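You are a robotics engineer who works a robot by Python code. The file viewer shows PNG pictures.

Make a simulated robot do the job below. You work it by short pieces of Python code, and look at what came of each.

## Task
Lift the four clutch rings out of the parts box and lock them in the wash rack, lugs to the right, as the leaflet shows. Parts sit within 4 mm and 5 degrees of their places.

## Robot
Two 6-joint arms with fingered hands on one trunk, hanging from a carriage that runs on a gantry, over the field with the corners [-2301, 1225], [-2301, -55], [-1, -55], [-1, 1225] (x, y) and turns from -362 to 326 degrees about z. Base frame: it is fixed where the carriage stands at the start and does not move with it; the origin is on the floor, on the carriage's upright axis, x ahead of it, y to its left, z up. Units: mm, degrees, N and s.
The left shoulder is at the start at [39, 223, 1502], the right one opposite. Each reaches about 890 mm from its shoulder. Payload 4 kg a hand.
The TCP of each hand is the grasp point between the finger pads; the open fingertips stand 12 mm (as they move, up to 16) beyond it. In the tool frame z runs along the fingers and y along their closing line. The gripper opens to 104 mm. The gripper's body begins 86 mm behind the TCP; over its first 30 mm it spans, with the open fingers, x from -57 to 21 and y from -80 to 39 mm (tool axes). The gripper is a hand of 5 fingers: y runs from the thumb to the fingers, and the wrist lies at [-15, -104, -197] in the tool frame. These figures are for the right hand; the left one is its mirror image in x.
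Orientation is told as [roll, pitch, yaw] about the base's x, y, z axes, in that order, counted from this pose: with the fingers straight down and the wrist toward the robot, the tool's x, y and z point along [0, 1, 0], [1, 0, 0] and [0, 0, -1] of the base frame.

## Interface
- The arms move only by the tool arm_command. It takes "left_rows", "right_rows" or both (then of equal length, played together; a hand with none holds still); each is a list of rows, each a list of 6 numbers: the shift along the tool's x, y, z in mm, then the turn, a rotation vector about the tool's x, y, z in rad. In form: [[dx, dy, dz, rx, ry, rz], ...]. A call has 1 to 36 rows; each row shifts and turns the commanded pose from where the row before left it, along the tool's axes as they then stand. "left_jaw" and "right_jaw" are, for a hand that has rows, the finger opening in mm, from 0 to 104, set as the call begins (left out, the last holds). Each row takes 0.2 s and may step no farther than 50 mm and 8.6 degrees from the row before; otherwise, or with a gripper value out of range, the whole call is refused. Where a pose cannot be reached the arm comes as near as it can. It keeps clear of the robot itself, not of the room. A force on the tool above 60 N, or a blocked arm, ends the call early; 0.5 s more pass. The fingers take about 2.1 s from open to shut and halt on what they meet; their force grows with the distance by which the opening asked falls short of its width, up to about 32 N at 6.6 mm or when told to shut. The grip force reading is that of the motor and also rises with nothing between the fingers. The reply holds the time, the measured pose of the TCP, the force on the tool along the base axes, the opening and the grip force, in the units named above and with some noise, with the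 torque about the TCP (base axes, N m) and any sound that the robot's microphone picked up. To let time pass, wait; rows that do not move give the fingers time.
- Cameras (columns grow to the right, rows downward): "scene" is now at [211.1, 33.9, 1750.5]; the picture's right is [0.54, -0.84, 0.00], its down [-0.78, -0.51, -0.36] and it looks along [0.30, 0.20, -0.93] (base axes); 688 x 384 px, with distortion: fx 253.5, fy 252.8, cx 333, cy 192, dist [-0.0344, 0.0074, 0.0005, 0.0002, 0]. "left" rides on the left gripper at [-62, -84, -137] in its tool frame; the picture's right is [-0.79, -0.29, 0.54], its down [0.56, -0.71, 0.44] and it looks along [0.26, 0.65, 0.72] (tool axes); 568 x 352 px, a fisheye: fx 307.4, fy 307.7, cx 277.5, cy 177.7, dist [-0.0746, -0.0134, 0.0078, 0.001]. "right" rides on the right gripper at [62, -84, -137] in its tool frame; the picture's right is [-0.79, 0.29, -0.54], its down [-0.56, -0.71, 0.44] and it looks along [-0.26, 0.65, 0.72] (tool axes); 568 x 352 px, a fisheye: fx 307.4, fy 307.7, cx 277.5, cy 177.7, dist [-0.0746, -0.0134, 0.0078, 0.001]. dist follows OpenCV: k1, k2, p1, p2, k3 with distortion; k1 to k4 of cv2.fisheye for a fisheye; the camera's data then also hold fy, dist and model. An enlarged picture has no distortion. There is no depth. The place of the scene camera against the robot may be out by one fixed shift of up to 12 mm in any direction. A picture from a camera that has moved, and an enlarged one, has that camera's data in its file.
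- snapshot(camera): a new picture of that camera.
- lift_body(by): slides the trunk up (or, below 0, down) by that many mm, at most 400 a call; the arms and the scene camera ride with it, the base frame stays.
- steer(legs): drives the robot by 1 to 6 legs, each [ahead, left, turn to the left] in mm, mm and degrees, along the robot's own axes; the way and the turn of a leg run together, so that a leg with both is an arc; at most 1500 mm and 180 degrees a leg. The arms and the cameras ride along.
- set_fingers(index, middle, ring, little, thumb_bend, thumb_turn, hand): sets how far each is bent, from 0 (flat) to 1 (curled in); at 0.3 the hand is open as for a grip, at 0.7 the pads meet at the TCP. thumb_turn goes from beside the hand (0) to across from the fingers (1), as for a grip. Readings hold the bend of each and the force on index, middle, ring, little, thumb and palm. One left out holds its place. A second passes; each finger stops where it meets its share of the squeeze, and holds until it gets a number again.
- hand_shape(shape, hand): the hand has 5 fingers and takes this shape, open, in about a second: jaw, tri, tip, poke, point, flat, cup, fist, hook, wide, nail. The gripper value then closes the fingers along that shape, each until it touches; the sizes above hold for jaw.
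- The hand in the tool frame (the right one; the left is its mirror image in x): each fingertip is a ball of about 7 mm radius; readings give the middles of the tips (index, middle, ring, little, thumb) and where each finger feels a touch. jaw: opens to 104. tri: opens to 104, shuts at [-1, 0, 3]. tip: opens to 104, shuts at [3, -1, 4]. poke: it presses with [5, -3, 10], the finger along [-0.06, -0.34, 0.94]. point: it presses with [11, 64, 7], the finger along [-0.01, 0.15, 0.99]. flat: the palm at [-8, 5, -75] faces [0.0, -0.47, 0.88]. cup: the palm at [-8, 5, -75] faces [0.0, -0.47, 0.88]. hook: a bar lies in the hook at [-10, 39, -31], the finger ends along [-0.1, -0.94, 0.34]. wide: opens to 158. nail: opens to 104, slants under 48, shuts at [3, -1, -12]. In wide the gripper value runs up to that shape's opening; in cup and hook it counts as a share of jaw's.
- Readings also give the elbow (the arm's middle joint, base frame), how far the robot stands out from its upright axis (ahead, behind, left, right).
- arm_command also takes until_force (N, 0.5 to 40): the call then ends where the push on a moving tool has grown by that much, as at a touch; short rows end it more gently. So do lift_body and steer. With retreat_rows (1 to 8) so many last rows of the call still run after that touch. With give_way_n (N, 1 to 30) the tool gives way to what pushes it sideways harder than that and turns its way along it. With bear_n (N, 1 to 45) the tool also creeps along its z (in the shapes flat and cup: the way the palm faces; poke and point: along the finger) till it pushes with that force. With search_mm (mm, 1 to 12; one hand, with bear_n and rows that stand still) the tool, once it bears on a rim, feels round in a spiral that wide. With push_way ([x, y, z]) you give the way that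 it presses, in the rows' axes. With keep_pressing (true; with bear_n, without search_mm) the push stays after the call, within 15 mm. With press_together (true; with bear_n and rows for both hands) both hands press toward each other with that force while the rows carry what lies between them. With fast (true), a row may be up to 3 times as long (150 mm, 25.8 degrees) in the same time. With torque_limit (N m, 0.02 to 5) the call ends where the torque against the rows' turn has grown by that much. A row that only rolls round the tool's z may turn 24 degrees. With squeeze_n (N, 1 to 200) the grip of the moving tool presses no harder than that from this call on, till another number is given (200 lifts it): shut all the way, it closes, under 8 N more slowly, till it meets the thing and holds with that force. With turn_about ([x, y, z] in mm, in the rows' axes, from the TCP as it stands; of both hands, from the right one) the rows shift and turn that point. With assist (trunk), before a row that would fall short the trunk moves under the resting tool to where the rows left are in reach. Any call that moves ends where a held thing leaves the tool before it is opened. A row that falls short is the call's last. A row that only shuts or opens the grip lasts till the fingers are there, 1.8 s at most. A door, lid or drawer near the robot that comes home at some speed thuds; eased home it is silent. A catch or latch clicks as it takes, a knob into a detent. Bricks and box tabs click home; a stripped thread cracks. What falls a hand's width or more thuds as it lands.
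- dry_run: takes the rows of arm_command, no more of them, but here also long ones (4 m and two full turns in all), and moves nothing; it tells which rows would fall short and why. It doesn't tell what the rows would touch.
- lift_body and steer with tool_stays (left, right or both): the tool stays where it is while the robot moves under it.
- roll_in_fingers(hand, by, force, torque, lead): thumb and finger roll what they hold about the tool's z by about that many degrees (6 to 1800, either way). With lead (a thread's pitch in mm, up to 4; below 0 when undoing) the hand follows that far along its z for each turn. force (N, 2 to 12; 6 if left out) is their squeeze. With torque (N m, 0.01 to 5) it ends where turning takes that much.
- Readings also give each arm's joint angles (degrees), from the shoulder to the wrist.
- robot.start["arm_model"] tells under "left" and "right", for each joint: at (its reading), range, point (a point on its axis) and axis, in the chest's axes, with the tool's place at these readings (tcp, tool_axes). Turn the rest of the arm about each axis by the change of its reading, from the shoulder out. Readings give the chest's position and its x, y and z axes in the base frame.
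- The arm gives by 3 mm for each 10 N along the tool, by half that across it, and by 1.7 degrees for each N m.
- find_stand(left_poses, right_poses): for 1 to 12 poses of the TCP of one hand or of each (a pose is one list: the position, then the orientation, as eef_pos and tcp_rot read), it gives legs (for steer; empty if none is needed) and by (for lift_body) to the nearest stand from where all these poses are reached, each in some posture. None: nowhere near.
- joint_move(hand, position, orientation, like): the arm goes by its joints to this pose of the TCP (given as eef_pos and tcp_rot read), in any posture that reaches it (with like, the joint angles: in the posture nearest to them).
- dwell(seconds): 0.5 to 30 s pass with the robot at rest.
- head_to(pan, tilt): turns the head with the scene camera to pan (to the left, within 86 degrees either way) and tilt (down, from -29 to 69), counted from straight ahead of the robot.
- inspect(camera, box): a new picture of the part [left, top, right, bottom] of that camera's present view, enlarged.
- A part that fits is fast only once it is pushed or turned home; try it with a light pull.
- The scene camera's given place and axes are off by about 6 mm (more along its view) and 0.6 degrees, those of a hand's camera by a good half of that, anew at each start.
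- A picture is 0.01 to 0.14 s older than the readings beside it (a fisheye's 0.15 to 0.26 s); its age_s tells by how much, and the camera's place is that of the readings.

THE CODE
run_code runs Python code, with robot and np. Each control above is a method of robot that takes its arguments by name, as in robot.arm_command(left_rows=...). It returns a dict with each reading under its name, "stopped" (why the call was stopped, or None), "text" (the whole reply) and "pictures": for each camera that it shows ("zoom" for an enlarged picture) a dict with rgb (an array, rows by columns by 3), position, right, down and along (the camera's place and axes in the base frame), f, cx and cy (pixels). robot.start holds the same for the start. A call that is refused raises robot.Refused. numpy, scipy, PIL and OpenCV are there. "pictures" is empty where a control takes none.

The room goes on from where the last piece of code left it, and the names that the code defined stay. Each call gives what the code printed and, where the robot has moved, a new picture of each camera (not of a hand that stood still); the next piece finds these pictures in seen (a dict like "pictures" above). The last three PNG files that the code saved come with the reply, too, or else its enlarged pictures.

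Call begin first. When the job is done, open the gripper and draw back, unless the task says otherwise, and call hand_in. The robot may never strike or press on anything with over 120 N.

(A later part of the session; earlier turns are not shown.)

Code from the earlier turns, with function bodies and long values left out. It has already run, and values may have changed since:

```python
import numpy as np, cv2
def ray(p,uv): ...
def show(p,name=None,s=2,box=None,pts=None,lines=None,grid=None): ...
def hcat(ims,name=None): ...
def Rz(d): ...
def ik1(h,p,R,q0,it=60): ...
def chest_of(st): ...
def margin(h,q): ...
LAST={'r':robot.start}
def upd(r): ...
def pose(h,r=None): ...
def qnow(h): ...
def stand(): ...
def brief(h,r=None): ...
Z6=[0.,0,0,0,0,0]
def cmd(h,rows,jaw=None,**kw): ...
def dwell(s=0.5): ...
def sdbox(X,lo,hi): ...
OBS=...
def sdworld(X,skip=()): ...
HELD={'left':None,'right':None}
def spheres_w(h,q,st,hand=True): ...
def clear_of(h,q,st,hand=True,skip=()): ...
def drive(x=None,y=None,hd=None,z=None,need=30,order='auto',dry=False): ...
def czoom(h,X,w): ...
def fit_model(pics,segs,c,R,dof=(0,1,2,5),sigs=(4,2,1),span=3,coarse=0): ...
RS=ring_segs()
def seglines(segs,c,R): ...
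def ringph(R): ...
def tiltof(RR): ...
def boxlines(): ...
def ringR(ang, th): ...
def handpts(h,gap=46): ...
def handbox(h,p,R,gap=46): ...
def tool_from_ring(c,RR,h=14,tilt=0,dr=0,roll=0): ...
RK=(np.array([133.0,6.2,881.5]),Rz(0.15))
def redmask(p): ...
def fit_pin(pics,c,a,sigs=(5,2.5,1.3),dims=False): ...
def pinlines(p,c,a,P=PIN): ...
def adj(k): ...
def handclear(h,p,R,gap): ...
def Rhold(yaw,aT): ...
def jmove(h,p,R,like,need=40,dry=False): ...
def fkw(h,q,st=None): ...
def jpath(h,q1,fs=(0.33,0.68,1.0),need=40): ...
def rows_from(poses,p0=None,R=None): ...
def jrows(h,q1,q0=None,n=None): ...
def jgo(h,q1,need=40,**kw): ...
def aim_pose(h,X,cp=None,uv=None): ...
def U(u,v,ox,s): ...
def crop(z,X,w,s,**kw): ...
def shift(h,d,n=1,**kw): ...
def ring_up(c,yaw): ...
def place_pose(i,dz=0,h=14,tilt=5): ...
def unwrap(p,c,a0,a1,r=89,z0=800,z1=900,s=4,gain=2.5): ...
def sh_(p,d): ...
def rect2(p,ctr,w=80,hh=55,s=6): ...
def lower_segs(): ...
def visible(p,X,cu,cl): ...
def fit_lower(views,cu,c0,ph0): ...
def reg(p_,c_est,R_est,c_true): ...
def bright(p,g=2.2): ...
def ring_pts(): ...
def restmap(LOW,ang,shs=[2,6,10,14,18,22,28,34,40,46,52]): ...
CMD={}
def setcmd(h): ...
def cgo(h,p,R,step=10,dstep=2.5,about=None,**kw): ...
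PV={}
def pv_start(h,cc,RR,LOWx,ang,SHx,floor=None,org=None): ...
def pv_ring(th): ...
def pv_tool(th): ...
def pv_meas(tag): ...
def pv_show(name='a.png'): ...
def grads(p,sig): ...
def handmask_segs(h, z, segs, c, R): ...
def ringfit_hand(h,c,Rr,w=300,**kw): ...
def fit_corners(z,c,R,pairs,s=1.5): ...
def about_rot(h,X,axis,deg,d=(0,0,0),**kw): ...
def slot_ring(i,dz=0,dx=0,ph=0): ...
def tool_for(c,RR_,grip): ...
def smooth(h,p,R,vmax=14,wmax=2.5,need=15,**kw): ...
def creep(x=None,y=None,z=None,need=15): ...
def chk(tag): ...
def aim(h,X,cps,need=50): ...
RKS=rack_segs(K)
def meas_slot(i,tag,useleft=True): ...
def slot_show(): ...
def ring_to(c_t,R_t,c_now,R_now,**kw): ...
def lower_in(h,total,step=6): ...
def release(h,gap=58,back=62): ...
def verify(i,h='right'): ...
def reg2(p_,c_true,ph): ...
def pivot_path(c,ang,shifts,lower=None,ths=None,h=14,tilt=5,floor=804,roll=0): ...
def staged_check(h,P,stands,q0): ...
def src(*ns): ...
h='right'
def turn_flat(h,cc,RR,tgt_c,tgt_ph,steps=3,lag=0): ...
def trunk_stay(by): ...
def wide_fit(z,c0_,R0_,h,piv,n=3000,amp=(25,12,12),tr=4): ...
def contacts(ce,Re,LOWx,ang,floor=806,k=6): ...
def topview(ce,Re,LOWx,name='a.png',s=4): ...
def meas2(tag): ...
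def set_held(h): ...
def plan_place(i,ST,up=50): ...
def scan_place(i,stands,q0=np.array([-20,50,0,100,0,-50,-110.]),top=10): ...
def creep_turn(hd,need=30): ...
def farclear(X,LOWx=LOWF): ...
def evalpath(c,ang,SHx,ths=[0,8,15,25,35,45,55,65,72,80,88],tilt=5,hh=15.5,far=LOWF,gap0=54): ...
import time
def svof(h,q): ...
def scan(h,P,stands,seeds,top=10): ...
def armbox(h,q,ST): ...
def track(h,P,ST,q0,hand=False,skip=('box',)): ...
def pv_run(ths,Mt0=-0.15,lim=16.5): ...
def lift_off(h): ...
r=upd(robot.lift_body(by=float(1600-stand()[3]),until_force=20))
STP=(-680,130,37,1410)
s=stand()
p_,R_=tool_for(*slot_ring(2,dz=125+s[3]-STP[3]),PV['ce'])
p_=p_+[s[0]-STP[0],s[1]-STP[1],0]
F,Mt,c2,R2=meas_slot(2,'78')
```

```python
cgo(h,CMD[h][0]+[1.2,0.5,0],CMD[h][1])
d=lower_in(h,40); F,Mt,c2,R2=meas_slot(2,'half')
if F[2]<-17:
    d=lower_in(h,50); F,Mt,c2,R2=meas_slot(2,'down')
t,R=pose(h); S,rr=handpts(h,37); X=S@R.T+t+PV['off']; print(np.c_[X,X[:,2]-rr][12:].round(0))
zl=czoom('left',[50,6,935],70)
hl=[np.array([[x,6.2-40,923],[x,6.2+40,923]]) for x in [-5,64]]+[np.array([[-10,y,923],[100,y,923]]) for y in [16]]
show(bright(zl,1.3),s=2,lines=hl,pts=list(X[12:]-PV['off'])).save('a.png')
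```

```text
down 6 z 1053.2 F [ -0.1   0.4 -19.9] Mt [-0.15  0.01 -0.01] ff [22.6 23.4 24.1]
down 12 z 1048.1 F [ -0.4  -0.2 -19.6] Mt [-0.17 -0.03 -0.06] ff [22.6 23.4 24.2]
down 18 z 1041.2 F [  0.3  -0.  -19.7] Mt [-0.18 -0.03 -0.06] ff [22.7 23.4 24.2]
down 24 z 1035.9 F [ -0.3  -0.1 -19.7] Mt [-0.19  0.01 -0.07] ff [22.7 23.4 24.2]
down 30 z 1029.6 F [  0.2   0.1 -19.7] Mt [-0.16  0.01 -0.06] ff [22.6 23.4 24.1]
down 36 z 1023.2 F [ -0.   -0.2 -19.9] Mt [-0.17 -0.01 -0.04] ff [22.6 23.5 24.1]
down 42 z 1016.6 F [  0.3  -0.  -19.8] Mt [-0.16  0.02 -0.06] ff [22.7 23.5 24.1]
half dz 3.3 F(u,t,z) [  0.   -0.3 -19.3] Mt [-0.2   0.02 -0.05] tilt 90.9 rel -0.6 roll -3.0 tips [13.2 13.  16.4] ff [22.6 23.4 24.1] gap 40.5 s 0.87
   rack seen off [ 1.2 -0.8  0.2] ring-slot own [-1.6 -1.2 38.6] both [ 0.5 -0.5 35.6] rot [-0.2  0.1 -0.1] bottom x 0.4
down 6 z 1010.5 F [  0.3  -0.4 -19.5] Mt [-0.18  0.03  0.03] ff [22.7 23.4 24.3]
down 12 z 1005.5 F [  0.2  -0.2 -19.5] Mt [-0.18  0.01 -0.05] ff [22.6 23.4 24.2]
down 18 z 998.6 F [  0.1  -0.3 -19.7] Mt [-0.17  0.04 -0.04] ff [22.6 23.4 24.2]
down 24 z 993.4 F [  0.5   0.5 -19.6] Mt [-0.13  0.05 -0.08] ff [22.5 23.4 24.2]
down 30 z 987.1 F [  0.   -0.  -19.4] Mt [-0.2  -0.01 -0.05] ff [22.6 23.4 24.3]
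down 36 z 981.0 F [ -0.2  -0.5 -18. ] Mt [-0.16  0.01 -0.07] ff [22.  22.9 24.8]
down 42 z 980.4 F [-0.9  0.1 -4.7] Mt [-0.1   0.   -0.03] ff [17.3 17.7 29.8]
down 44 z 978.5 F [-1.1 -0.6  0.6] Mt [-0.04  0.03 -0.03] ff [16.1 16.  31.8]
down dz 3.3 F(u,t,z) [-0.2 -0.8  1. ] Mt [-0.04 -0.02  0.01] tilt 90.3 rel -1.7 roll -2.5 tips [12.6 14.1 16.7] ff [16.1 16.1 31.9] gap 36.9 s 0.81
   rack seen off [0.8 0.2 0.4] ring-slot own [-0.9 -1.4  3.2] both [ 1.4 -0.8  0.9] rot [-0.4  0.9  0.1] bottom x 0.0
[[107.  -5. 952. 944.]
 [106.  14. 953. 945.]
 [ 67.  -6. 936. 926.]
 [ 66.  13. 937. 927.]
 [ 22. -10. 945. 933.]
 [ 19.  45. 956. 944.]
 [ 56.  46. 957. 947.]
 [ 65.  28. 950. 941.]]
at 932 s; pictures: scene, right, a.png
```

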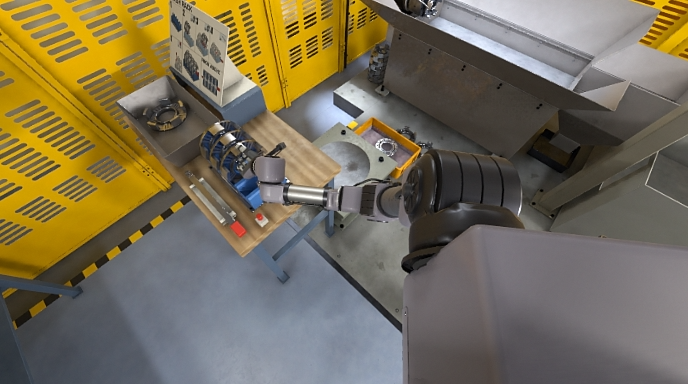

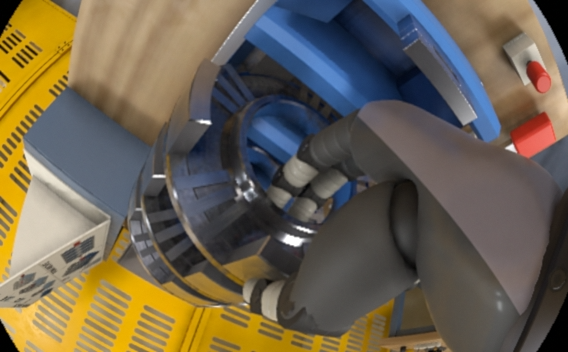

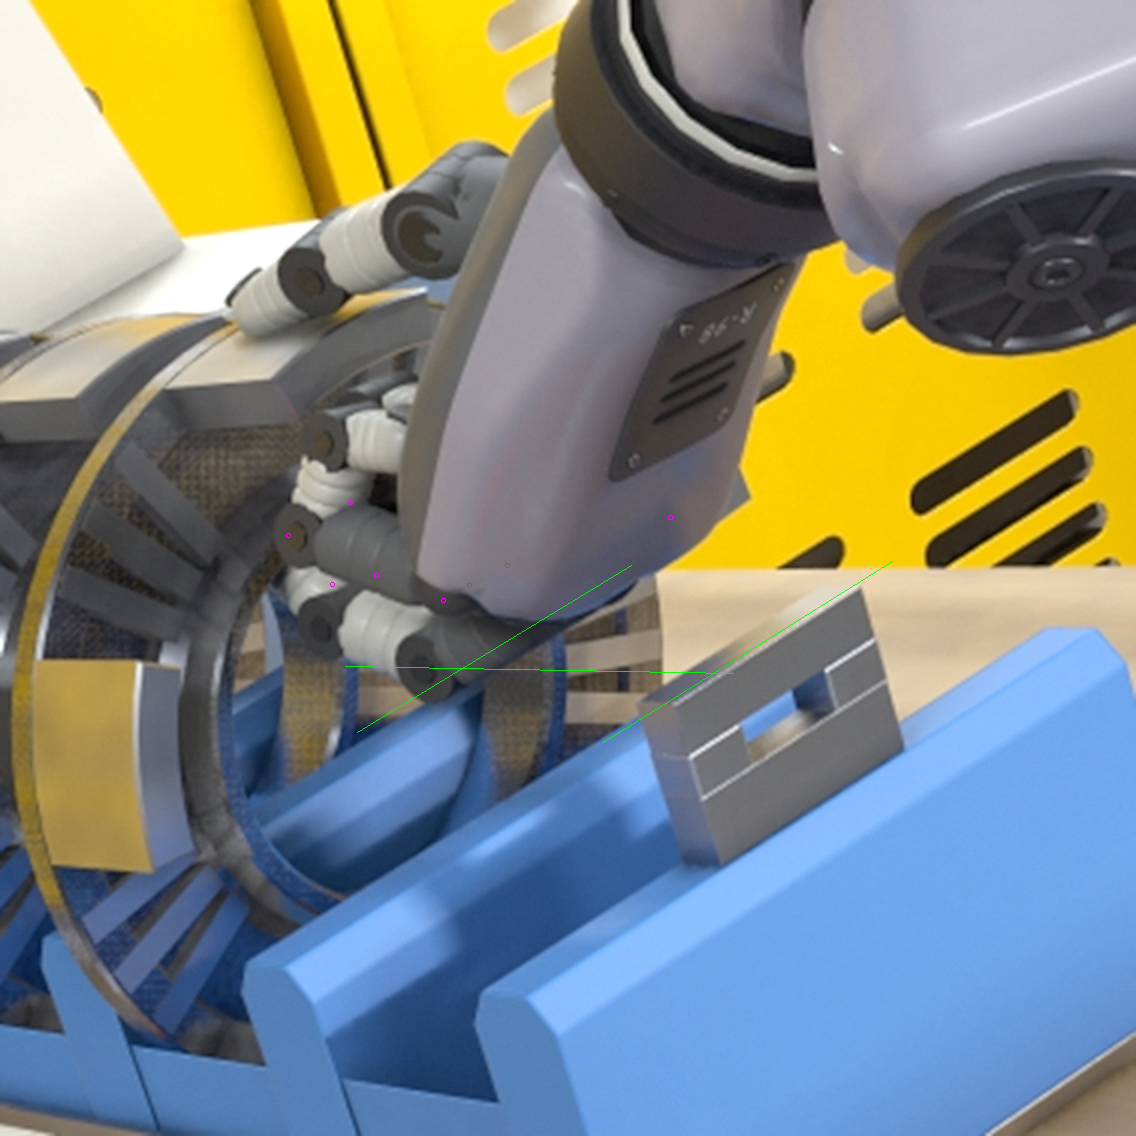

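```python
zl2=czoom('left',[100,6,900],130); cl_,Rl,sl=fit_model([zl2],RKS,*RK,dof=(0,1,2),sigs=(4,2,1.2)); offL=RK[0]-cl_; print(offL)
zl=czoom('left',[60,6,935],45); zlr=dict(zl,position=zl['position']+offL)
tt=pose(h)[0]+PV['off']; R=pose(h)[1]
print(np.array(LAST['r']['right_fingertips']), [ (tt+R@np.array(f)).round(0) for f in LAST['r']['right_fingertips']])
print({k:v for k,v in LAST['r'].items() if 'bend' in k or 'finger' in k})
show(bright(zlr,1.5),s=2,pts=[tt+R@np.array(f) for f in LAST['r']['right_fingertips']]).save('a.png')
zr=czoom(h,tt+R@[10,35,-25],200); show(bright(zr,1.5),s=1.6).save('b.png')
```

```text
[ 0.37 -0.52 -1.42]
[[  7.5  31.4   4.5]
 [ -9.7  30.9   3.7]
 [-26.8  -3.6 -65.9]
 [-42.8  -6.8 -71. ]
 [ -2.7 -24.    2.5]] [array([108.,  -3., 947.]), array([106.,  14., 948.]), array([ 35.,  26., 981.]), array([ 29.,  41., 985.]), array([ 104.,    4., 1002.])]
{'left_finger_gap': 38.4, 'left_bend': [0.56, 0.93, 0.95, 0.96, 0.56, 1.0], 'left_finger forces': [0.1, 0.1, 0.1, 0.0, 0.1, 0.0], 'left_fingertips': [[-7.4, 24.5, 4.3], [10.0, -4.4, -47.1], [26.3, -7.1, -55.0], [41.4, -9.4, -62.4], [0.2, -26.9, 3.2]], 'right_finger_gap': 36.9, 'right_bend': [0.52, 0.51, 1.0, 1.0, 0.57, 1.0], 'right_finger forces': [16.1, 16.1, 0.1, 0.0, 31.9, 0.0], 'right_fingertips': [[7.5, 31.4, 4.5], [-9.7, 30.9, 3.7], [-26.8, -3.6, -65.9], [-42.8, -6.8, -71.0], [-2.7, -24.0, 2.5]]}
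at 932 s; pictures: a.png, b.png
```

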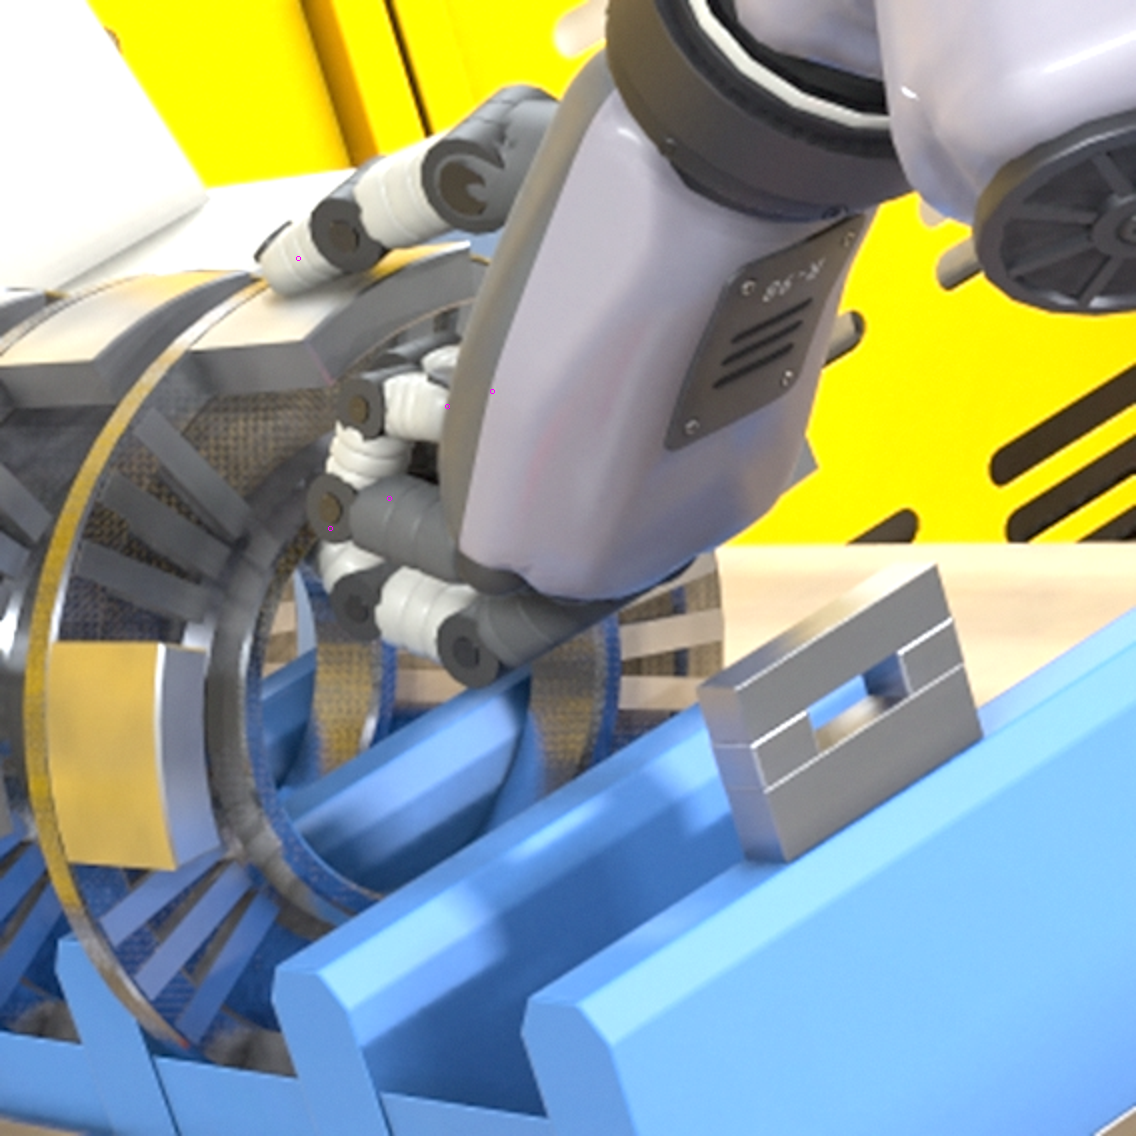

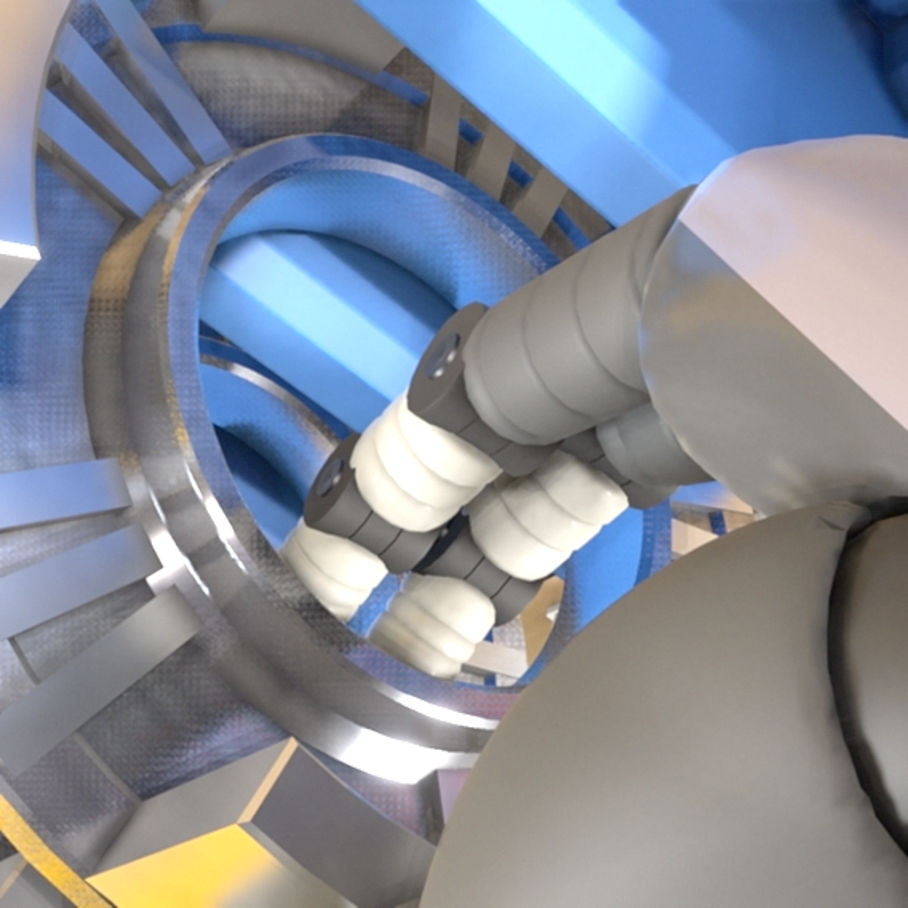

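```python
def onplane(p,uv,n,d):
    r_=ray(p,uv); o=p['position']; s=(d-n@o)/(n@r_); return o+s*r_
for nm,uv in [('PIP',(463,650)),('DIP',(355,602)),('PIPbottom',(478,688)),('MCP underside',(590,600))]:
    for y in ([21,24] if 'b' not in nm else [14,21]):
        X=onplane(zlr,(np.array(uv)+.5)/2-.5,np.array([0,1.,0]),y); print(nm,y,X.round(1),'tool',(R.T@(X-tt)).round(1))
t=pose(h)[0]
for nm,uv in [('iPIP',(445,357)),('iDIP',(330,477))]:
    for x in [16,18,20]:
        X=onplane(zr,(np.array(uv)+.5)/1.6-.5,R[:,0],R[:,0]@t+x); print(nm,x,(X+PV['off']).round(1),'tool',(R.T@(X-t)).round(1))
print(tt,R)
```

```text
PIP 21 [ 70.2  21.  924.6] tool [-17.2  53.4 -33. ]
PIP 24 [ 66.5  24.  926.1] tool [-20.5  51.9 -36.5]
DIP 21 [ 97.  21. 935.] tool [-16.5  44.   -5.8]
DIP 24 [ 93.1  24.  936.5] tool [-19.8  42.5  -9.5]
PIPbottom 14 [ 78.   14.  912.5] tool [ -9.2  65.3 -25.9]
PIPbottom 21 [ 69.3  21.  916.2] tool [-16.8  61.7 -34.2]
MCP underside 21 [ 31.8  21.  935.6] tool [-19.7  41.1 -70.9]
MCP underside 24 [ 28.3  24.  937.1] tool [-23.   39.6 -74.2]
iPIP 16 [ 73.3 -12.5 930.5] tool [ 16.   45.6 -31.2]
iPIP 18 [ 68.7 -15.  935.7] tool [ 18.   40.1 -35.7]
iPIP 20 [ 64.1 -17.6 940.9] tool [ 20.   34.6 -40.3]
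iDIP 16 [ 95.6 -11.9 938.6] tool [16.  38.4 -8.6]
iDIP 18 [ 89.9 -14.5 943.5] tool [ 18.   33.2 -14.2]
iDIP 20 [ 84.3 -17.  948.3] tool [ 20.   28.  -19.8]
[102.09   2.21 978.12] [[ 0.05  0.04  1.  ]
 [-1.    0.06  0.05]
 [-0.06 -1.    0.04]]
at 932 s; pictures: none, as the robot has not moved
```

```python
def release2(h,gap=52,path=[(-22,0,0),(-4,0,14),(-22,0,8),(-12,0,40),(-25,0,25)]):
    if gap: cmd(h,[Z6]*5,jaw=gap)
    HELD[h]=None; brief(h)
    for d in path:
        r=shift(h,d,max(2,int(np.linalg.norm(d)/6)),until_force=3)
        if r['stopped']: brief(h); raise RuntimeError('touch')
    dwell(0.6); setcmd(h)
release2(h); verify(2)
OBS['rings']=([74,-84,800],[262,96,998]); print(stand(),qnow(h),pose(h)[0])
```

```text
right t=935 stop: None pos [102.7   1.1 978.5] rot [-124.4   86.    58.5] F [-0.1  0.4 -1.7] M [-0.01  0.    0.  ] gap 52.9 grip 0.0 ff [0.4 1.1 0.  0.  0.  0.1] q [   2.3   24.8    0.    80.   -13.5  -37.8 -127.3]
   > right joints allow a turn about the tool's z of: [50.0, -110.0]
right [ 0.4 -1.5  0.1]
left [-0.7  1.8 -0.1]
slot 2 offset [-1.2  0.1  1.4] rot [-0.3 -1.1  0.3] 0.76
(-678.7, 129.7, np.float64(36.9684423476442), 1412.1) [ -12.5   29.4    0.   110.9  -12.1  -57.  -123.5] [  14.9    1.3 1060. ]
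at 944 s; pictures: scene, right, a.png
```

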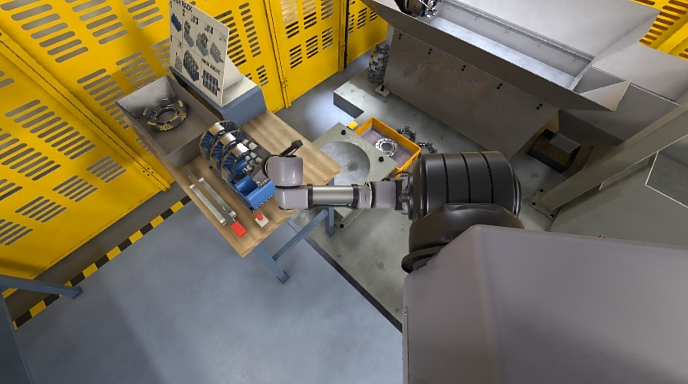

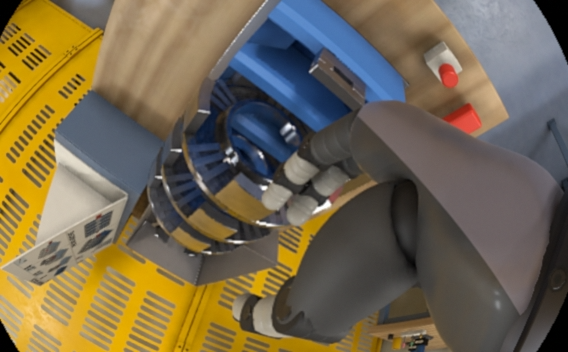

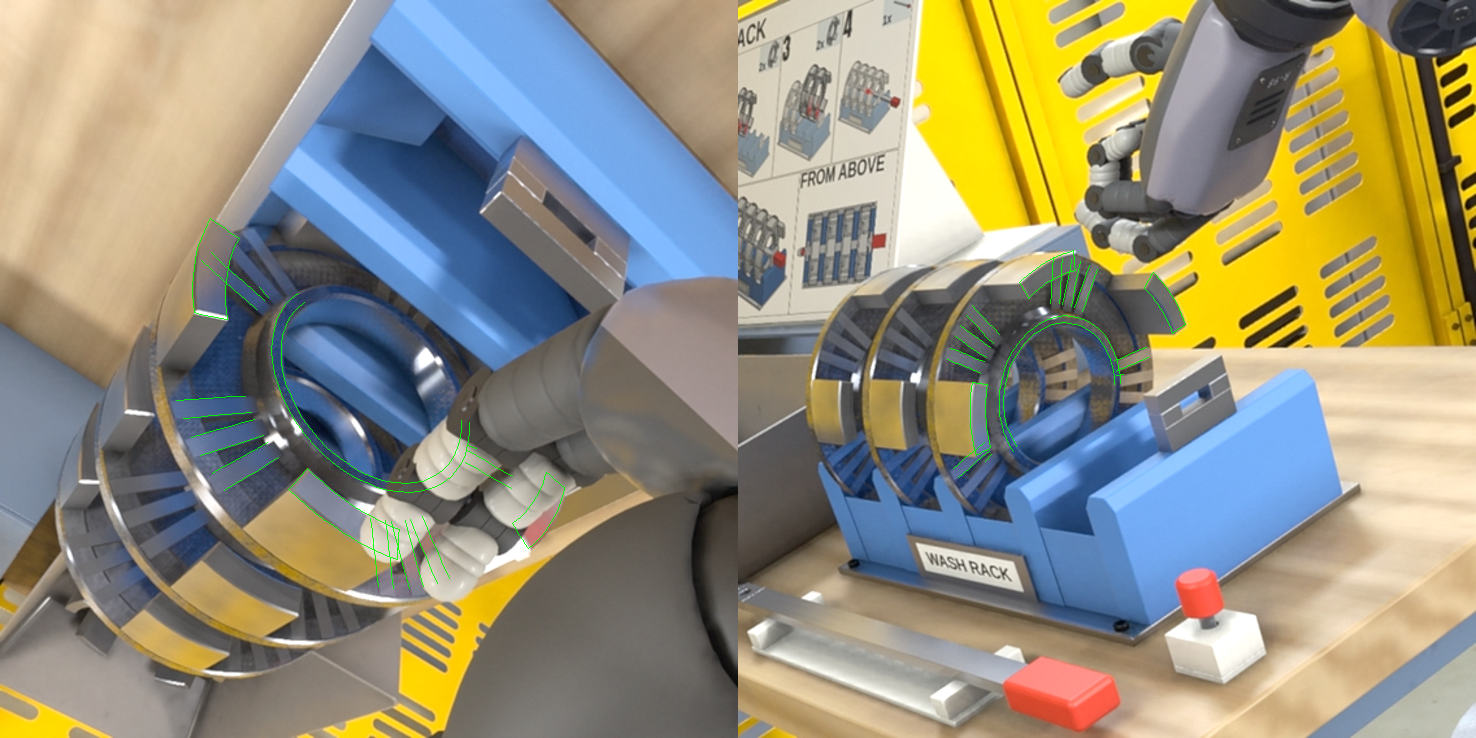

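```python
FLO=807.0
SH5=([0,8,15,25,35,45,55,65,72,80,88],[0,1,3,8,14,21,28,35,42,56,76])
t0=time.time()
for c,ang in [((500,80),-28),((500,84),-40),((540,80),-28),((540,84),-40)]:
    P=evalpath(np.array(c+(805.,)),ang,SH5,tilt=-2,hh=15.5,far=None,gap0=62)
    GG=[(x,y,hd,z) for x in [-3] for y in [100,160,220,280] for hd in [40,48,56,64] for z in [1370,1420,1470]]
    res=scan('right',P,GG,[np.array([0,50,0,60,80,-85,-130.])],top=4)
print(time.time()-t0)
```

```text
ang -28 c [500.  80.] 0:13/18/99 8:14/50/99 15:15/65/99 25:17/75/99 35:15/73/99 45:14/69/99 55:13/64/99 65:11/57/99 72:11/50/99 80:12/41/99 88:14/32/99
((-3, 220, 56, 1470), 18, 27, 26, array([  -1.,   44.,    0.,   41.,   83.,  -87., -144.]), array([-36.,   4.,   0., 105., -48., -73., -77.]))
((-3, 160, 48, 1470), 15, 26, 23, array([  16.,   33.,    0.,   38.,   64.,  -92., -139.]), array([-22.,  -8.,   0.,  97., -59., -69., -88.]))
((-3, 160, 64, 1470), 13, 40, 22, array([ -12.,   47.,    0.,   51.,   94.,  -80., -136.]), array([-34.,   2.,   0., 104., -48., -79., -73.]))
((-3, 100, 48, 1470), 10, 26, 21, array([  21.,   28.,    0.,   38.,   59.,  -91., -135.]), array([-15., -13.,   0.,  91., -64., -70., -88.]))
ang -40 c [500.  84.] 0:9/20/99 8:10/45/99 15:11/53/99 25:9/65/99 35:7/73/99 45:5/67/99 55:3/60/99 65:1/50/99 72:2/43/99 80:6/33/99 88:11/22/99
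((-3, 100, 64, 1470), 18, 51, 19, array([ -15.,   47.,    0.,   61.,   98.,  -71., -121.]), array([-17.,  -1.,   0.,  95., -49., -92., -72.]))
((-3, 160, 48, 1470), 15, 40, 19, array([   7.,   37.,    0.,   49.,   75.,  -86., -127.]), array([-15.,  -8.,   0.,  92., -58., -80., -82.]))
((-3, 160, 56, 1470), 21, 45, 19, array([  -7.,   44.,    0.,   55.,   90.,  -79., -126.]), array([-20.,  -2.,   0.,  96., -51., -85., -76.]))
((-3, 160, 64, 1470), 12, 44, 19, array([ -20.,   49.,    0.,   56.,  105.,  -71., -129.]), array([-26.,   3.,   0., 101., -44., -90., -69.]))
ang -28 c [540.  80.] 0:13/18/99 8:14/50/99 15:15/65/99 25:17/75/99 35:15/73/99 45:14/69/99 55:13/64/99 65:11/57/99 72:11/50/99 80:12/41/99 88:14/32/99
((-3, 220, 48, 1420), 18, 19, 2, array([  18.,   41.,    0.,   36.,   67.,  -97., -143.]), array([-27.,   5.,   0., 110., -45., -76., -93.]))
((-3, 160, 56, 1420), 21, 35, 1, array([   3.,   46.,    0.,   51.,   83.,  -92., -132.]), array([-25.,   4.,   0., 109., -46., -82., -88.]))
((-3, 100, 64, 1420), 16, 16, -2, array([  -7.,   50.,    0.,   57.,   94.,  -84., -126.]), array([-23.,   4.,   0., 108., -45., -89., -84.]))
((-3, 160, 48, 1420), 17, 28, -5, array([  19.,   37.,    0.,   41.,   65.,  -98., -136.]), array([-19.,  -3.,   0., 105., -52., -76., -97.]))
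ang -40 c [540.  84.] 0:9/20/99 8:10/45/99 15:11/53/99 25:9/65/99 35:7/73/99 45:5/67/99 55:3/60/99 65:1/50/99 72:2/43/99 80:6/33/99 88:11/22/99
((-3, 100, 56, 1470), 20, 18, 19, array([  14.,   38.,    0.,   34.,   77.,  -84., -131.]), array([ -8.,  -2.,   0.,  87., -51., -87., -77.]))
((-3, 100, 64, 1470), 19, 28, 19, array([  -1.,   45.,    0.,   42.,   93.,  -79., -129.]), array([-14.,   4.,   0.,  92., -43., -93., -72.]))
((-3, 160, 64, 1470), 16, 13, 19, array([  -1.,   47.,    0.,   31.,   96.,  -81., -140.]), array([-24.,   9.,   0.,  98., -38., -91., -69.]))
((-3, 100, 40, 1420), 7, 29, 8, array([  29.,   26.,    0.,   40.,   57.,  -94., -125.]), array([  1., -16.,   0.,  84., -66., -80., -92.]))
8.055567979812622
at 944 s; pictures: none, as the robot has not moved
```

```python
def who(X,rr,skip=('box',)):
    best=(999,)
    for k,(lo,hi) in OBS.items():
        if k in skip: continue
        d=sdbox(X,np.array(lo,float),np.array(hi,float))-rr; j=np.argmin(d)
        if d[j]<best[0]: best=(round(d[j]),k,int(j))
    d=sdworld(X,skip=skip)-rr
    if d.min()<best[0]-1: best=(round(d.min()),'leaflet',int(np.argmin(d)))
    return best
def staged(h,P,base,zs,q0):
    q=np.array(q0,float)
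    for (p,R),z in zip(P,zs):
        ST=tuple(base)+(z,); c,C=chest_of(ST); q,e=ik1(h,C.T@(p-c),C.T@R,q,80); X,rr=spheres_w(h,q,ST,False)
        print(ST,'e%.0f'%e,q.round(0),'mm',round(margin(h,q)),'sv',round(svof(h,q)),who(X,rr))
for c,ang,base in [((520,80),-28,(-3,180,54)),((520,80),-28,(-3,240,48)),((560,80),-28,(-3,160,56))]:
    P=evalpath(np.array(c+(805.,)),ang,SH5,tilt=-2,hh=15.5,far=None,gap0=62)
    z0=1420 if c[0]<540 else 1390
    staged('right',P,base,[z0,z0,1460,1460,1510,1510,1510,1510,1510,1510,1510],[0,50,0,60,80,-85,-130.])
```

```text
ang -28 c [520.  80.] 0:13/18/99 8:14/50/99 15:15/65/99 25:17/75/99 35:15/73/99 45:14/69/99 55:13/64/99 65:11/57/99 72:11/50/99 80:12/41/99 88:14/32/99
(-3, 180, 54, 1420) e0 [  -2.   47.    0.   58.   85.  -90. -130.] mm 25 sv 46 (26, 'lbase', 10)
(-3, 180, 54, 1420) e0 [ -15.   53.    0.   77.   86.  -80. -117.] mm 35 sv 60 (59, 'lbase', 10)
(-3, 180, 54, 1460) e0 [ -17.   49.    0.   81.   76.  -75. -113.] mm 40 sv 68 (78, 'leaflet', 2)
(-3, 180, 54, 1460) e0 [-27.  52.   0.  97.  65. -69. -98.] mm 39 sv 67 (61, 'leaflet', 2)
(-3, 180, 54, 1510) e0 [-25.  40.   0.  97.  43. -71. -95.] mm 41 sv 81 (76, 'leaflet', 2)
(-3, 180, 54, 1510) e0 [-27.  34.   0. 104.  25. -75. -88.] mm 39 sv 80 (69, 'leaflet', 2)
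(-3, 180, 54, 1510) e0 [-27.  25.   0. 107.   6. -78. -88.] mm 37 sv 85 (81, 'leaflet', 2)
(-3, 180, 54, 1510) e0 [-27.  14.   0. 106. -13. -78. -89.] mm 37 sv 92 (87, 'rings', 5)
(-3, 180, 54, 1510) e0 [-26.   8.   0. 103. -26. -75. -88.] mm 31 sv 94 (67, 'rings', 5)
(-3, 180, 54, 1510) e0 [-26.   4.   0.  98. -40. -72. -83.] mm 27 sv 91 (49, 'rings', 5)
(-3, 180, 54, 1510) e0 [-25.   1.   0.  92. -52. -69. -76.] mm 24 sv 88 (31, 'rings', 5)
ang -28 c [520.  80.] 0:13/18/99 8:14/50/99 15:15/65/99 25:17/75/99 35:15/73/99 45:14/69/99 55:13/64/99 65:11/57/99 72:11/50/99 80:12/41/99 88:14/32/99
(-3, 240, 48, 1420) e0 [   7.   44.    0.   48.   76.  -96. -138.] mm 19 sv 35 (26, 'lbase', 10)
(-3, 240, 48, 1420) e0 [  -9.   50.    0.   72.   81.  -86. -124.] mm 29 sv 57 (59, 'lbase', 10)
(-3, 240, 48, 1460) e0 [ -12.   48.    0.   77.   73.  -80. -120.] mm 35 sv 66 (85, 'leaflet', 10)
(-3, 240, 48, 1460) e0 [ -23.   51.    0.   93.   65.  -72. -106.] mm 43 sv 68 (86, 'leaflet', 2)
(-3, 240, 48, 1510) e0 [ -23.   41.    0.   95.   44.  -71. -102.] mm 43 sv 81 (103, 'leaflet', 2)
(-3, 240, 48, 1510) e0 [-27.  36.   0. 102.  27. -73. -95.] mm 39 sv 80 (96, 'leaflet', 2)
(-3, 240, 48, 1510) e0 [-28.  28.   0. 106.   8. -75. -92.] mm 38 sv 84 (103, 'leaflet', 2)
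(-3, 240, 48, 1510) e0 [-29.  18.   0. 106. -11. -74. -92.] mm 37 sv 91 (89, 'rings', 5)
(-3, 240, 48, 1510) e0 [-29.  11.   0. 104. -24. -71. -91.] mm 34 sv 92 (70, 'rings', 5)
(-3, 240, 48, 1510) e0 [-29.   7.   0.  99. -38. -67. -86.] mm 30 sv 87 (54, 'rings', 5)
(-3, 240, 48, 1510) e0 [-28.   4.   0.  93. -51. -64. -79.] mm 27 sv 83 (36, 'rings', 5)
ang -28 c [560.  80.] 0:13/18/99 8:14/50/99 15:15/65/99 25:17/75/99 35:15/73/99 45:14/69/99 55:13/64/99 65:11/57/99 72:11/50/99 80:12/41/99 88:14/32/99
(-3, 160, 56, 1390) e0 [   3.   49.    0.   52.   85.  -94. -130.] mm 21 sv 38 (26, 'lbase', 10)
(-3, 160, 56, 1390) e0 [ -11.   56.    0.   74.   89.  -83. -117.] mm 32 sv 53 (59, 'lbase', 10)
(-3, 160, 56, 1460) e0 [  -9.   48.    0.   71.   75.  -79. -117.] mm 36 sv 61 (85, 'leaflet', 10)
(-3, 160, 56, 1460) e0 [ -20.   52.    0.   89.   67.  -72. -102.] mm 43 sv 68 (69, 'leaflet', 2)
(-3, 160, 56, 1510) e0 [-19.  42.   0.  90.  46. -71. -97.] mm 44 sv 82 (84, 'leaflet', 2)
(-3, 160, 56, 1510) e0 [-23.  37.   0.  98.  29. -74. -89.] mm 41 sv 82 (74, 'leaflet', 2)
(-3, 160, 56, 1510) e0 [-23.  29.   0. 102.  11. -78. -87.] mm 37 sv 85 (74, 'leaflet', 2)
(-3, 160, 56, 1510) e0 [-23.  19.   0. 102.  -9. -79. -87.] mm 36 sv 93 (87, 'leaflet', 2)
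(-3, 160, 56, 1510) e0 [-22.  13.   0. 100. -21. -77. -86.] mm 36 sv 95 (78, 'rings', 5)
(-3, 160, 56, 1510) e0 [-22.   8.   0.  95. -35. -74. -83.] mm 31 sv 94 (53, 'rings', 5)
(-3, 160, 56, 1510) e0 [-21.   6.   0.  89. -47. -71. -77.] mm 29 sv 90 (30, 'rings', 5)
at 944 s; pictures: none, as the robot has not moved
```

```python
c4=np.array([668.5,76.2,805.]); c4t=np.array([540,80,805.])
gA=tool_from_ring(c4,ringR(188,0),h=17.5,tilt=3,dr=-0.5); gB=tool_from_ring(c4t,ringR(188,0),h=17.5,tilt=3,dr=-0.5)
PD=[(gA[0]+[0,0,60],gA[1]),gA,((gA[0]+gB[0])/2,gA[1]),gB,(gB[0]+[0,0,60],gB[1])]
print([round(handbox(h,p,R,58)) for p,R in PD])
GG=[(x,y,hd,z) for x in [-3,-60,-120] for y in [160,220,280] for hd in [25,35,45,52] for z in [1430,1470,1510]]
res=scan('right',PD,GG,[np.array([3.6,24,0,63,8.6,-38.6,30.])],top=10)
```

```text
[61, 52, 53, 40, 64]
((-60, 280, 25, 1510), 23, 23, 10, array([ 14.,  19.,   0.,  56.,  14., -38.,   9.]), array([-10.,  17.,   0.,  85.,   5., -42.,  22.]))
((-3, 280, 52, 1510), 15, 22, 9, array([-37.,  41.,   0.,  78.,  -3., -23.,  77.]), array([-51.,  32.,   0.,  91., -29., -27.,  97.]))
((-3, 280, 25, 1510), 35, 52, 8, array([  2.,  19.,   0.,  71.,  10., -41.,  16.]), array([-20.,  15.,   0.,  93.,   0., -41.,  26.]))
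((-3, 280, 52, 1470), 7, 34, 8, array([-46.,  49.,   0.,  87.,  -5., -26.,  89.]), array([-59.,  39.,   0., 100., -28., -32., 103.]))
((-60, 220, 25, 1510), 21, 26, 5, array([ 17.,  13.,   0.,  55.,   5., -39.,  14.]), array([ -7.,   9.,   0.,  84.,  -3., -45.,  22.]))
((-3, 220, 25, 1510), 28, 52, 4, array([  5.,  12.,   0.,  70.,   2., -43.,  19.]), array([-15.,   6.,   0.,  92.,  -7., -44.,  24.]))
((-60, 280, 52, 1470), 12, 36, 4, array([-36.,  50.,   0.,  80.,  10., -25.,  72.]), array([-54.,  45.,   0.,  95., -19., -30., 100.]))
((-60, 280, 52, 1510), 20, 24, 3, array([-28.,  43.,   0.,  70.,  13., -23.,  60.]), array([-46.,  37.,   0.,  86., -19., -26.,  91.]))
((-60, 280, 35, 1510), 41, 39, 3, array([  0.,  29.,   0.,  65.,  18., -36.,  23.]), array([-23.,  26.,   0.,  88.,   2., -37.,  42.]))
((-120, 280, 52, 1430), 7, 31, 2, array([-32.,  57.,   0.,  77.,  26., -27.,  62.]), array([-59.,  62.,   0.,  95., -14., -28., 113.]))
at 944 s; pictures: none, as the robot has not moved
```

```python
for xt,tl in [(540,8),(570,8),(590,8)]:
    c4t=np.array([xt,80,805.])
    gA=tool_from_ring(c4,ringR(188,0),h=19,tilt=tl,dr=-0.5); gB=tool_from_ring(c4t,ringR(188,0),h=19,tilt=tl,dr=-0.5)
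    PD=[(gA[0]+[0,0,60],gA[1]),gA,((gA[0]+gB[0])/2,gA[1]),gB,(gB[0]+[0,0,60],gB[1])]
    GG=[(x,y,hd,z) for x in [-3,-50] for y in [200,260,320,380] for hd in [15,25,35,45] for z in [1480,1520]]
    print(xt); res=scan('right',PD,GG,[np.array([3.6,24,0,63,8.6,-38.6,30.])],top=4)
    staged('right',PD,res[0][1][:3],[res[0][1][3]]*5,res[0][5])
for c,ang,base in [((580,80),-28,(-3,160,57)),((580,80),-28,(-3,120,60))]:
    P=evalpath(np.array(c+(805.,)),ang,SH5,tilt=-2,hh=15.5,far=None,gap0=62)
    z0=1370
    staged('right',P,base,[z0,z0,1440,1440,1510,1510,1510,1510,1510,1510,1510],[0,50,0,60,80,-85,-130.])
```

```text
540
((-3, 380, 25, 1520), 38, 38, 36, array([  2.,  29.,   0.,  64.,  29., -41.,   5.]), array([-23.,  30.,   0.,  88.,  18., -38.,  24.]))
((-3, 380, 35, 1520), 29, 38, 33, array([-14.,  39.,   0.,  70.,  33., -33.,  21.]), array([-37.,  37.,   0.,  89.,  10., -28.,  48.]))
((-50, 320, 35, 1520), 35, 33, 30, array([ -0.,  33.,   0.,  62.,  27., -38.,  16.]), array([-25.,  31.,   0.,  87.,  12., -38.,  38.]))
((-3, 320, 15, 1520), 24, 25, 29, array([ 17.,  13.,   0.,  56.,  13., -45.,  -1.]), array([ -8.,  12.,   0.,  86.,   9., -49.,   8.]))
(-3, 380, 25, 1520) e0 [  2.  29.   0.  64.  29. -41.   5.] mm 52 sv 65 (121, 'lbase', 11)
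(-3, 380, 25, 1520) e0 [ 13.  25.   0.  40.  34. -30.  -9.] mm 38 sv 38 (89, 'lbase', 11)
(-3, 380, 25, 1520) e0 [ -4.  25.   0.  61.  26. -31.   6.] mm 48 sv 53 (72, 'rings', 4)
(-3, 380, 25, 1520) e0 [-16.  24.   0.  73.  19. -30.  15.] mm 47 sv 56 (36, 'rings', 5)
(-3, 380, 25, 1520) e0 [-23.  30.   0.  88.  18. -38.  24.] mm 43 sv 70 (72, 'rings', 6)
570
((-3, 380, 25, 1520), 38, 38, 52, array([  2.,  29.,   0.,  64.,  29., -41.,   5.]), array([-18.,  30.,   0.,  84.,  20., -39.,  20.]))
((-3, 380, 35, 1520), 33, 38, 55, array([-14.,  39.,   0.,  70.,  33., -33.,  21.]), array([-33.,  38.,   0.,  86.,  16., -29.,  42.]))
((-3, 320, 45, 1520), 24, 39, 50, array([-27.,  41.,   0.,  76.,  21., -29.,  46.]), array([-42.,  37.,   0.,  89.,   0., -28.,  66.]))
((-50, 320, 45, 1480), 23, 45, 46, array([-25.,  47.,   0.,  77.,  30., -33.,  43.]), array([-43.,  46.,   0.,  92.,   8., -31.,  68.]))
(-3, 380, 25, 1520) e0 [  2.  29.   0.  64.  29. -41.   5.] mm 52 sv 65 (121, 'lbase', 11)
(-3, 380, 25, 1520) e0 [ 13.  25.   0.  40.  34. -30.  -9.] mm 38 sv 38 (89, 'lbase', 11)
(-3, 380, 25, 1520) e0 [ -0.  25.   0.  57.  27. -31.   3.] mm 48 sv 52 (81, 'rings', 4)
(-3, 380, 25, 1520) e0 [-10.  24.   0.  68.  22. -31.  11.] mm 47 sv 55 (52, 'rings', 5)
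(-3, 380, 25, 1520) e0 [-18.  30.   0.  84.  20. -39.  20.] mm 48 sv 70 (85, 'rings', 5)
590
((-3, 380, 35, 1480), 30, 49, 58, array([-20.,  44.,   0.,  80.,  32., -36.,  29.]), array([-36.,  45.,   0.,  92.,  18., -32.,  48.]))
((-3, 320, 35, 1520), 41, 48, 58, array([-11.,  33.,   0.,  73.,  22., -39.,  26.]), array([-25.,  31.,   0.,  87.,  12., -38.,  38.]))
((-3, 260, 45, 1520), 33, 50, 57, array([-21.,  35.,   0.,  79.,  15., -37.,  46.]), array([-33.,  31.,   0.,  90.,   3., -37.,  57.]))
((-50, 260, 45, 1520), 40, 44, 56, array([-12.,  36.,   0.,  70.,  22., -36.,  37.]), array([-26.,  34.,   0.,  84.,  10., -37.,  51.]))
(-3, 380, 35, 1480) e0 [-20.  44.   0.  80.  32. -36.  29.] mm 46 sv 58 (121, 'lbase', 11)
(-3, 380, 35, 1480) e0 [-10.  36.   0.  64.  34. -31.  16.] mm 56 sv 49 (89, 'lbase', 11)
(-3, 380, 35, 1480) e0 [-19.  36.   0.  72.  27. -30.  25.] mm 47 sv 51 (80, 'rings', 4)
(-3, 380, 35, 1480) e0 [-26.  35.   0.  78.  20. -28.  34.] mm 40 sv 52 (58, 'rings', 5)
(-3, 380, 35, 1480) e0 [-36.  45.   0.  92.  18. -32.  48.] mm 30 sv 59 (98, 'rings', 6)
ang -28 c [580.  80.] 0:13/18/99 8:14/50/99 15:15/65/99 25:17/75/99 35:15/73/99 45:14/69/99 55:13/64/99 65:11/57/99 72:11/50/99 80:12/41/99 88:14/32/99
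(-3, 160, 57, 1370) e0 [   5.   52.    0.   50.   86.  -96. -131.] mm 19 sv 34 (26, 'lbase', 10)
(-3, 160, 57, 1370) e0 [ -11.   60.    0.   72.   93.  -84. -118.] mm 31 sv 48 (59, 'lbase', 10)
(-3, 160, 57, 1440) e0 [  -9.   52.    0.   71.   79.  -79. -117.] mm 36 sv 57 (85, 'leaflet', 10)
(-3, 160, 57, 1440) e0 [ -21.   57.    0.   89.   72.  -70. -102.] mm 45 sv 60 (72, 'leaflet', 2)
(-3, 160, 57, 1510) e0 [-18.  43.   0.  87.  48. -70. -99.] mm 45 sv 81 (95, 'leaflet', 2)
(-3, 160, 57, 1510) e0 [-22.  39.   0.  95.  32. -72. -90.] mm 43 sv 81 (82, 'leaflet', 2)
(-3, 160, 57, 1510) e0 [-23.  32.   0. 100.  14. -76. -86.] mm 39 sv 85 (79, 'leaflet', 2)
(-3, 160, 57, 1510) e0 [-22.  23.   0. 100.  -5. -78. -85.] mm 37 sv 92 (86, 'leaflet', 2)
(-3, 160, 57, 1510) e0 [-21.  17.   0.  98. -18. -77. -85.] mm 38 sv 95 (89, 'rings', 4)
(-3, 160, 57, 1510) e0 [-21.  12.   0.  94. -31. -74. -82.] mm 35 sv 94 (62, 'rings', 5)
(-3, 160, 57, 1510) e0 [-20.   9.   0.  87. -44. -72. -76.] mm 32 sv 91 (38, 'rings', 5)
ang -28 c [580.  80.] 0:13/18/99 8:14/50/99 15:15/65/99 25:17/75/99 35:15/73/99 45:14/69/99 55:13/64/99 65:11/57/99 72:11/50/99 80:12/41/99 88:14/32/99
(-3, 120, 60, 1370) e0 [   2.   53.    0.   54.   90.  -93. -127.] mm 22 sv 38 (26, 'lbase', 10)
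(-3, 120, 60, 1370) e0 [ -13.   60.    0.   74.   94.  -81. -115.] mm 34 sv 49 (50, 'leaflet', 2)
(-3, 120, 60, 1440) e0 [ -10.   52.    0.   72.   79.  -78. -113.] mm 37 sv 58 (76, 'leaflet', 2)
(-3, 120, 60, 1440) e0 [-21.  56.   0.  89.  71. -70. -98.] mm 45 sv 60 (56, 'leaflet', 2)
(-3, 120, 60, 1510) e0 [-17.  42.   0.  87.  47. -71. -96.] mm 44 sv 82 (79, 'leaflet', 2)
(-3, 120, 60, 1510) e0 [-20.  38.   0.  95.  31. -74. -87.] mm 41 sv 82 (67, 'leaflet', 2)
(-3, 120, 60, 1510) e0 [-20.  30.   0.  99.  12. -79. -84.] mm 36 sv 86 (65, 'leaflet', 2)
(-3, 120, 60, 1510) e0 [-20.  21.   0.  99.  -7. -81. -84.] mm 34 sv 93 (74, 'leaflet', 2)
(-3, 120, 60, 1510) e0 [-19.  15.   0.  97. -19. -80. -83.] mm 35 sv 97 (84, 'leaflet', 2)
(-3, 120, 60, 1510) e0 [-18.  10.   0.  92. -32. -77. -81.] mm 33 sv 96 (61, 'rings', 5)
(-3, 120, 60, 1510) e0 [-17.   7.   0.  86. -44. -74. -75.] mm 30 sv 93 (37, 'rings', 5)
at 944 s; pictures: none, as the robot has not moved
```

```python
STD=(-3,340,33,1505); c4t=np.array([580,82,805.])
gA=tool_from_ring(c4,ringR(188,0),h=18.5,tilt=7,dr=-0.5); gB=tool_from_ring(c4t,ringR(188,0),h=18.5,tilt=7,dr=-0.5)
PD=[(gA[0]+[0,0,60],gA[1]),gA,((gA[0]+gB[0])/2,gA[1]),gB,(gB[0]+[0,0,60],gB[1])]
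staged('right',PD,STD[:3],[STD[3]]*5,[-11,33,0,73,22,-39,26.])
def route(ST,qH,need=40,go=True):
    s0=np.array(stand()); s0[3]=1600; s1=np.r_[ST[:2],s0[2:]]; s2=np.r_[ST[:3],1600]; q0=qnow(h); m=[]
    for hh,qq in [('right',q0),('left',qnow('left'))]:
        a=[round(clear_of(hh,qq,s0+(s1-s0)*f)) for f in np.linspace(0,1,9)]+[round(clear_of(hh,qq,s1+(s2-s1)*f)) for f in np.linspace(0,1,4)]; print(hh,a); m+=a
    a=[round(clear_of(h,q0+(qH-q0)*f,s2)) for f in np.linspace(0,1,13)]; print('jgo',a,[round(svof(h,q0+(qH-q0)*f)) for f in np.linspace(0,1,13)]); m+=a
    if min(m)<need or not go: print('not going'); return False
    s=stand(); drive(s[0],s[1],s[2],1600,need=15); drive(ST[0],ST[1],s[2],1600); drive(*ST[:3],1600); jgo(h,qH,need=need); return True
c,C=chest_of(STD[:3]+(1600,)); qH,e=ik1(h,C.T@(gA[0]+[0,0,210]-c),C.T@gA[1],np.array([-11,33,0,73,22,-39,26.]),80); print(qH,e)
cmd(h,[Z6]*2,jaw=58)
if route(STD,qH):
    dwell(0.6); cc,RR,sc,z=ringfit_hand(h,c4,Rz(44),w=220,sigs=(5,2.5,1.2),coarse=5); print(cc,ringph(RR),tiltof(RR),sc)
    zw=czoom(h,[600,78,860],400)
    hcat([show(bright(z,1.3),s=1.3,lines=seglines(RS,cc,RR)),show(bright(zw,1.3),s=1.5,lines=list(boxlines()))],'a.png')
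```

```text
(-3, 340, 33, 1505) e0 [-11.  34.   0.  76.  24. -39.  24.] mm 55 sv 66 (120, 'lbase', 11)
(-3, 340, 33, 1505) e0 [ -2.  29.   0.  58.  26. -30.  14.] mm 52 sv 50 (88, 'lbase', 11)
(-3, 340, 33, 1505) e0 [-12.  28.   0.  68.  19. -30.  23.] mm 51 sv 54 (70, 'rings', 4)
(-3, 340, 33, 1505) e0 [-19.  27.   0.  75.  13. -30.  30.] mm 47 sv 56 (45, 'rings', 5)
(-3, 340, 33, 1505) e0 [-27.  33.   0.  90.  13. -37.  39.] mm 39 sv 70 (83, 'rings', 5)
[-17.37  41.72   0.    88.09  25.51 -44.56  32.79] 0.002137379011102515
right [184, 168, 168, 168, 180, 217, 233, 211, 225, 225, 220, 216, 211]
left [528, 508, 488, 469, 450, 433, 415, 399, 384, 384, 385, 386, 387]
jgo [211, 208, 205, 200, 186, 172, 159, 147, 136, 125, 115, 105, 95] [86, 87, 88, 88, 89, 89, 90, 89, 87, 84, 81, 77, 73]
drive clearance 44
stand [-678.3   131.4    36.97 1598.7 ]
drive clearance 169
stand [  -2.7   340.9    36.71 1597.9 ]
drive clearance 211
stand [  -2.4   341.1    33.01 1597.9 ]
jgo clear 93
right t=963 stop: None pos [ 602.5   68.2 1030.5] rot [-0.3  7.1  8.1] F [-0.5 -0.4 -0.1] M [-0.01  0.01 -0.05] gap 56.9 grip 0.1 ff [0.1 0.1 0.  0.  0.  0.1] q [-17.4  41.6   0.   88.2  25.2 -44.7  32.8]
   > right joints allow a turn about the tool's z of: [140.0, -90.0]
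[667.63  76.49 805.11] 43.31509458095105 0.5331114236471785 1.0651460539062394
at 963 s; pictures: scene, right, left, a.png
```

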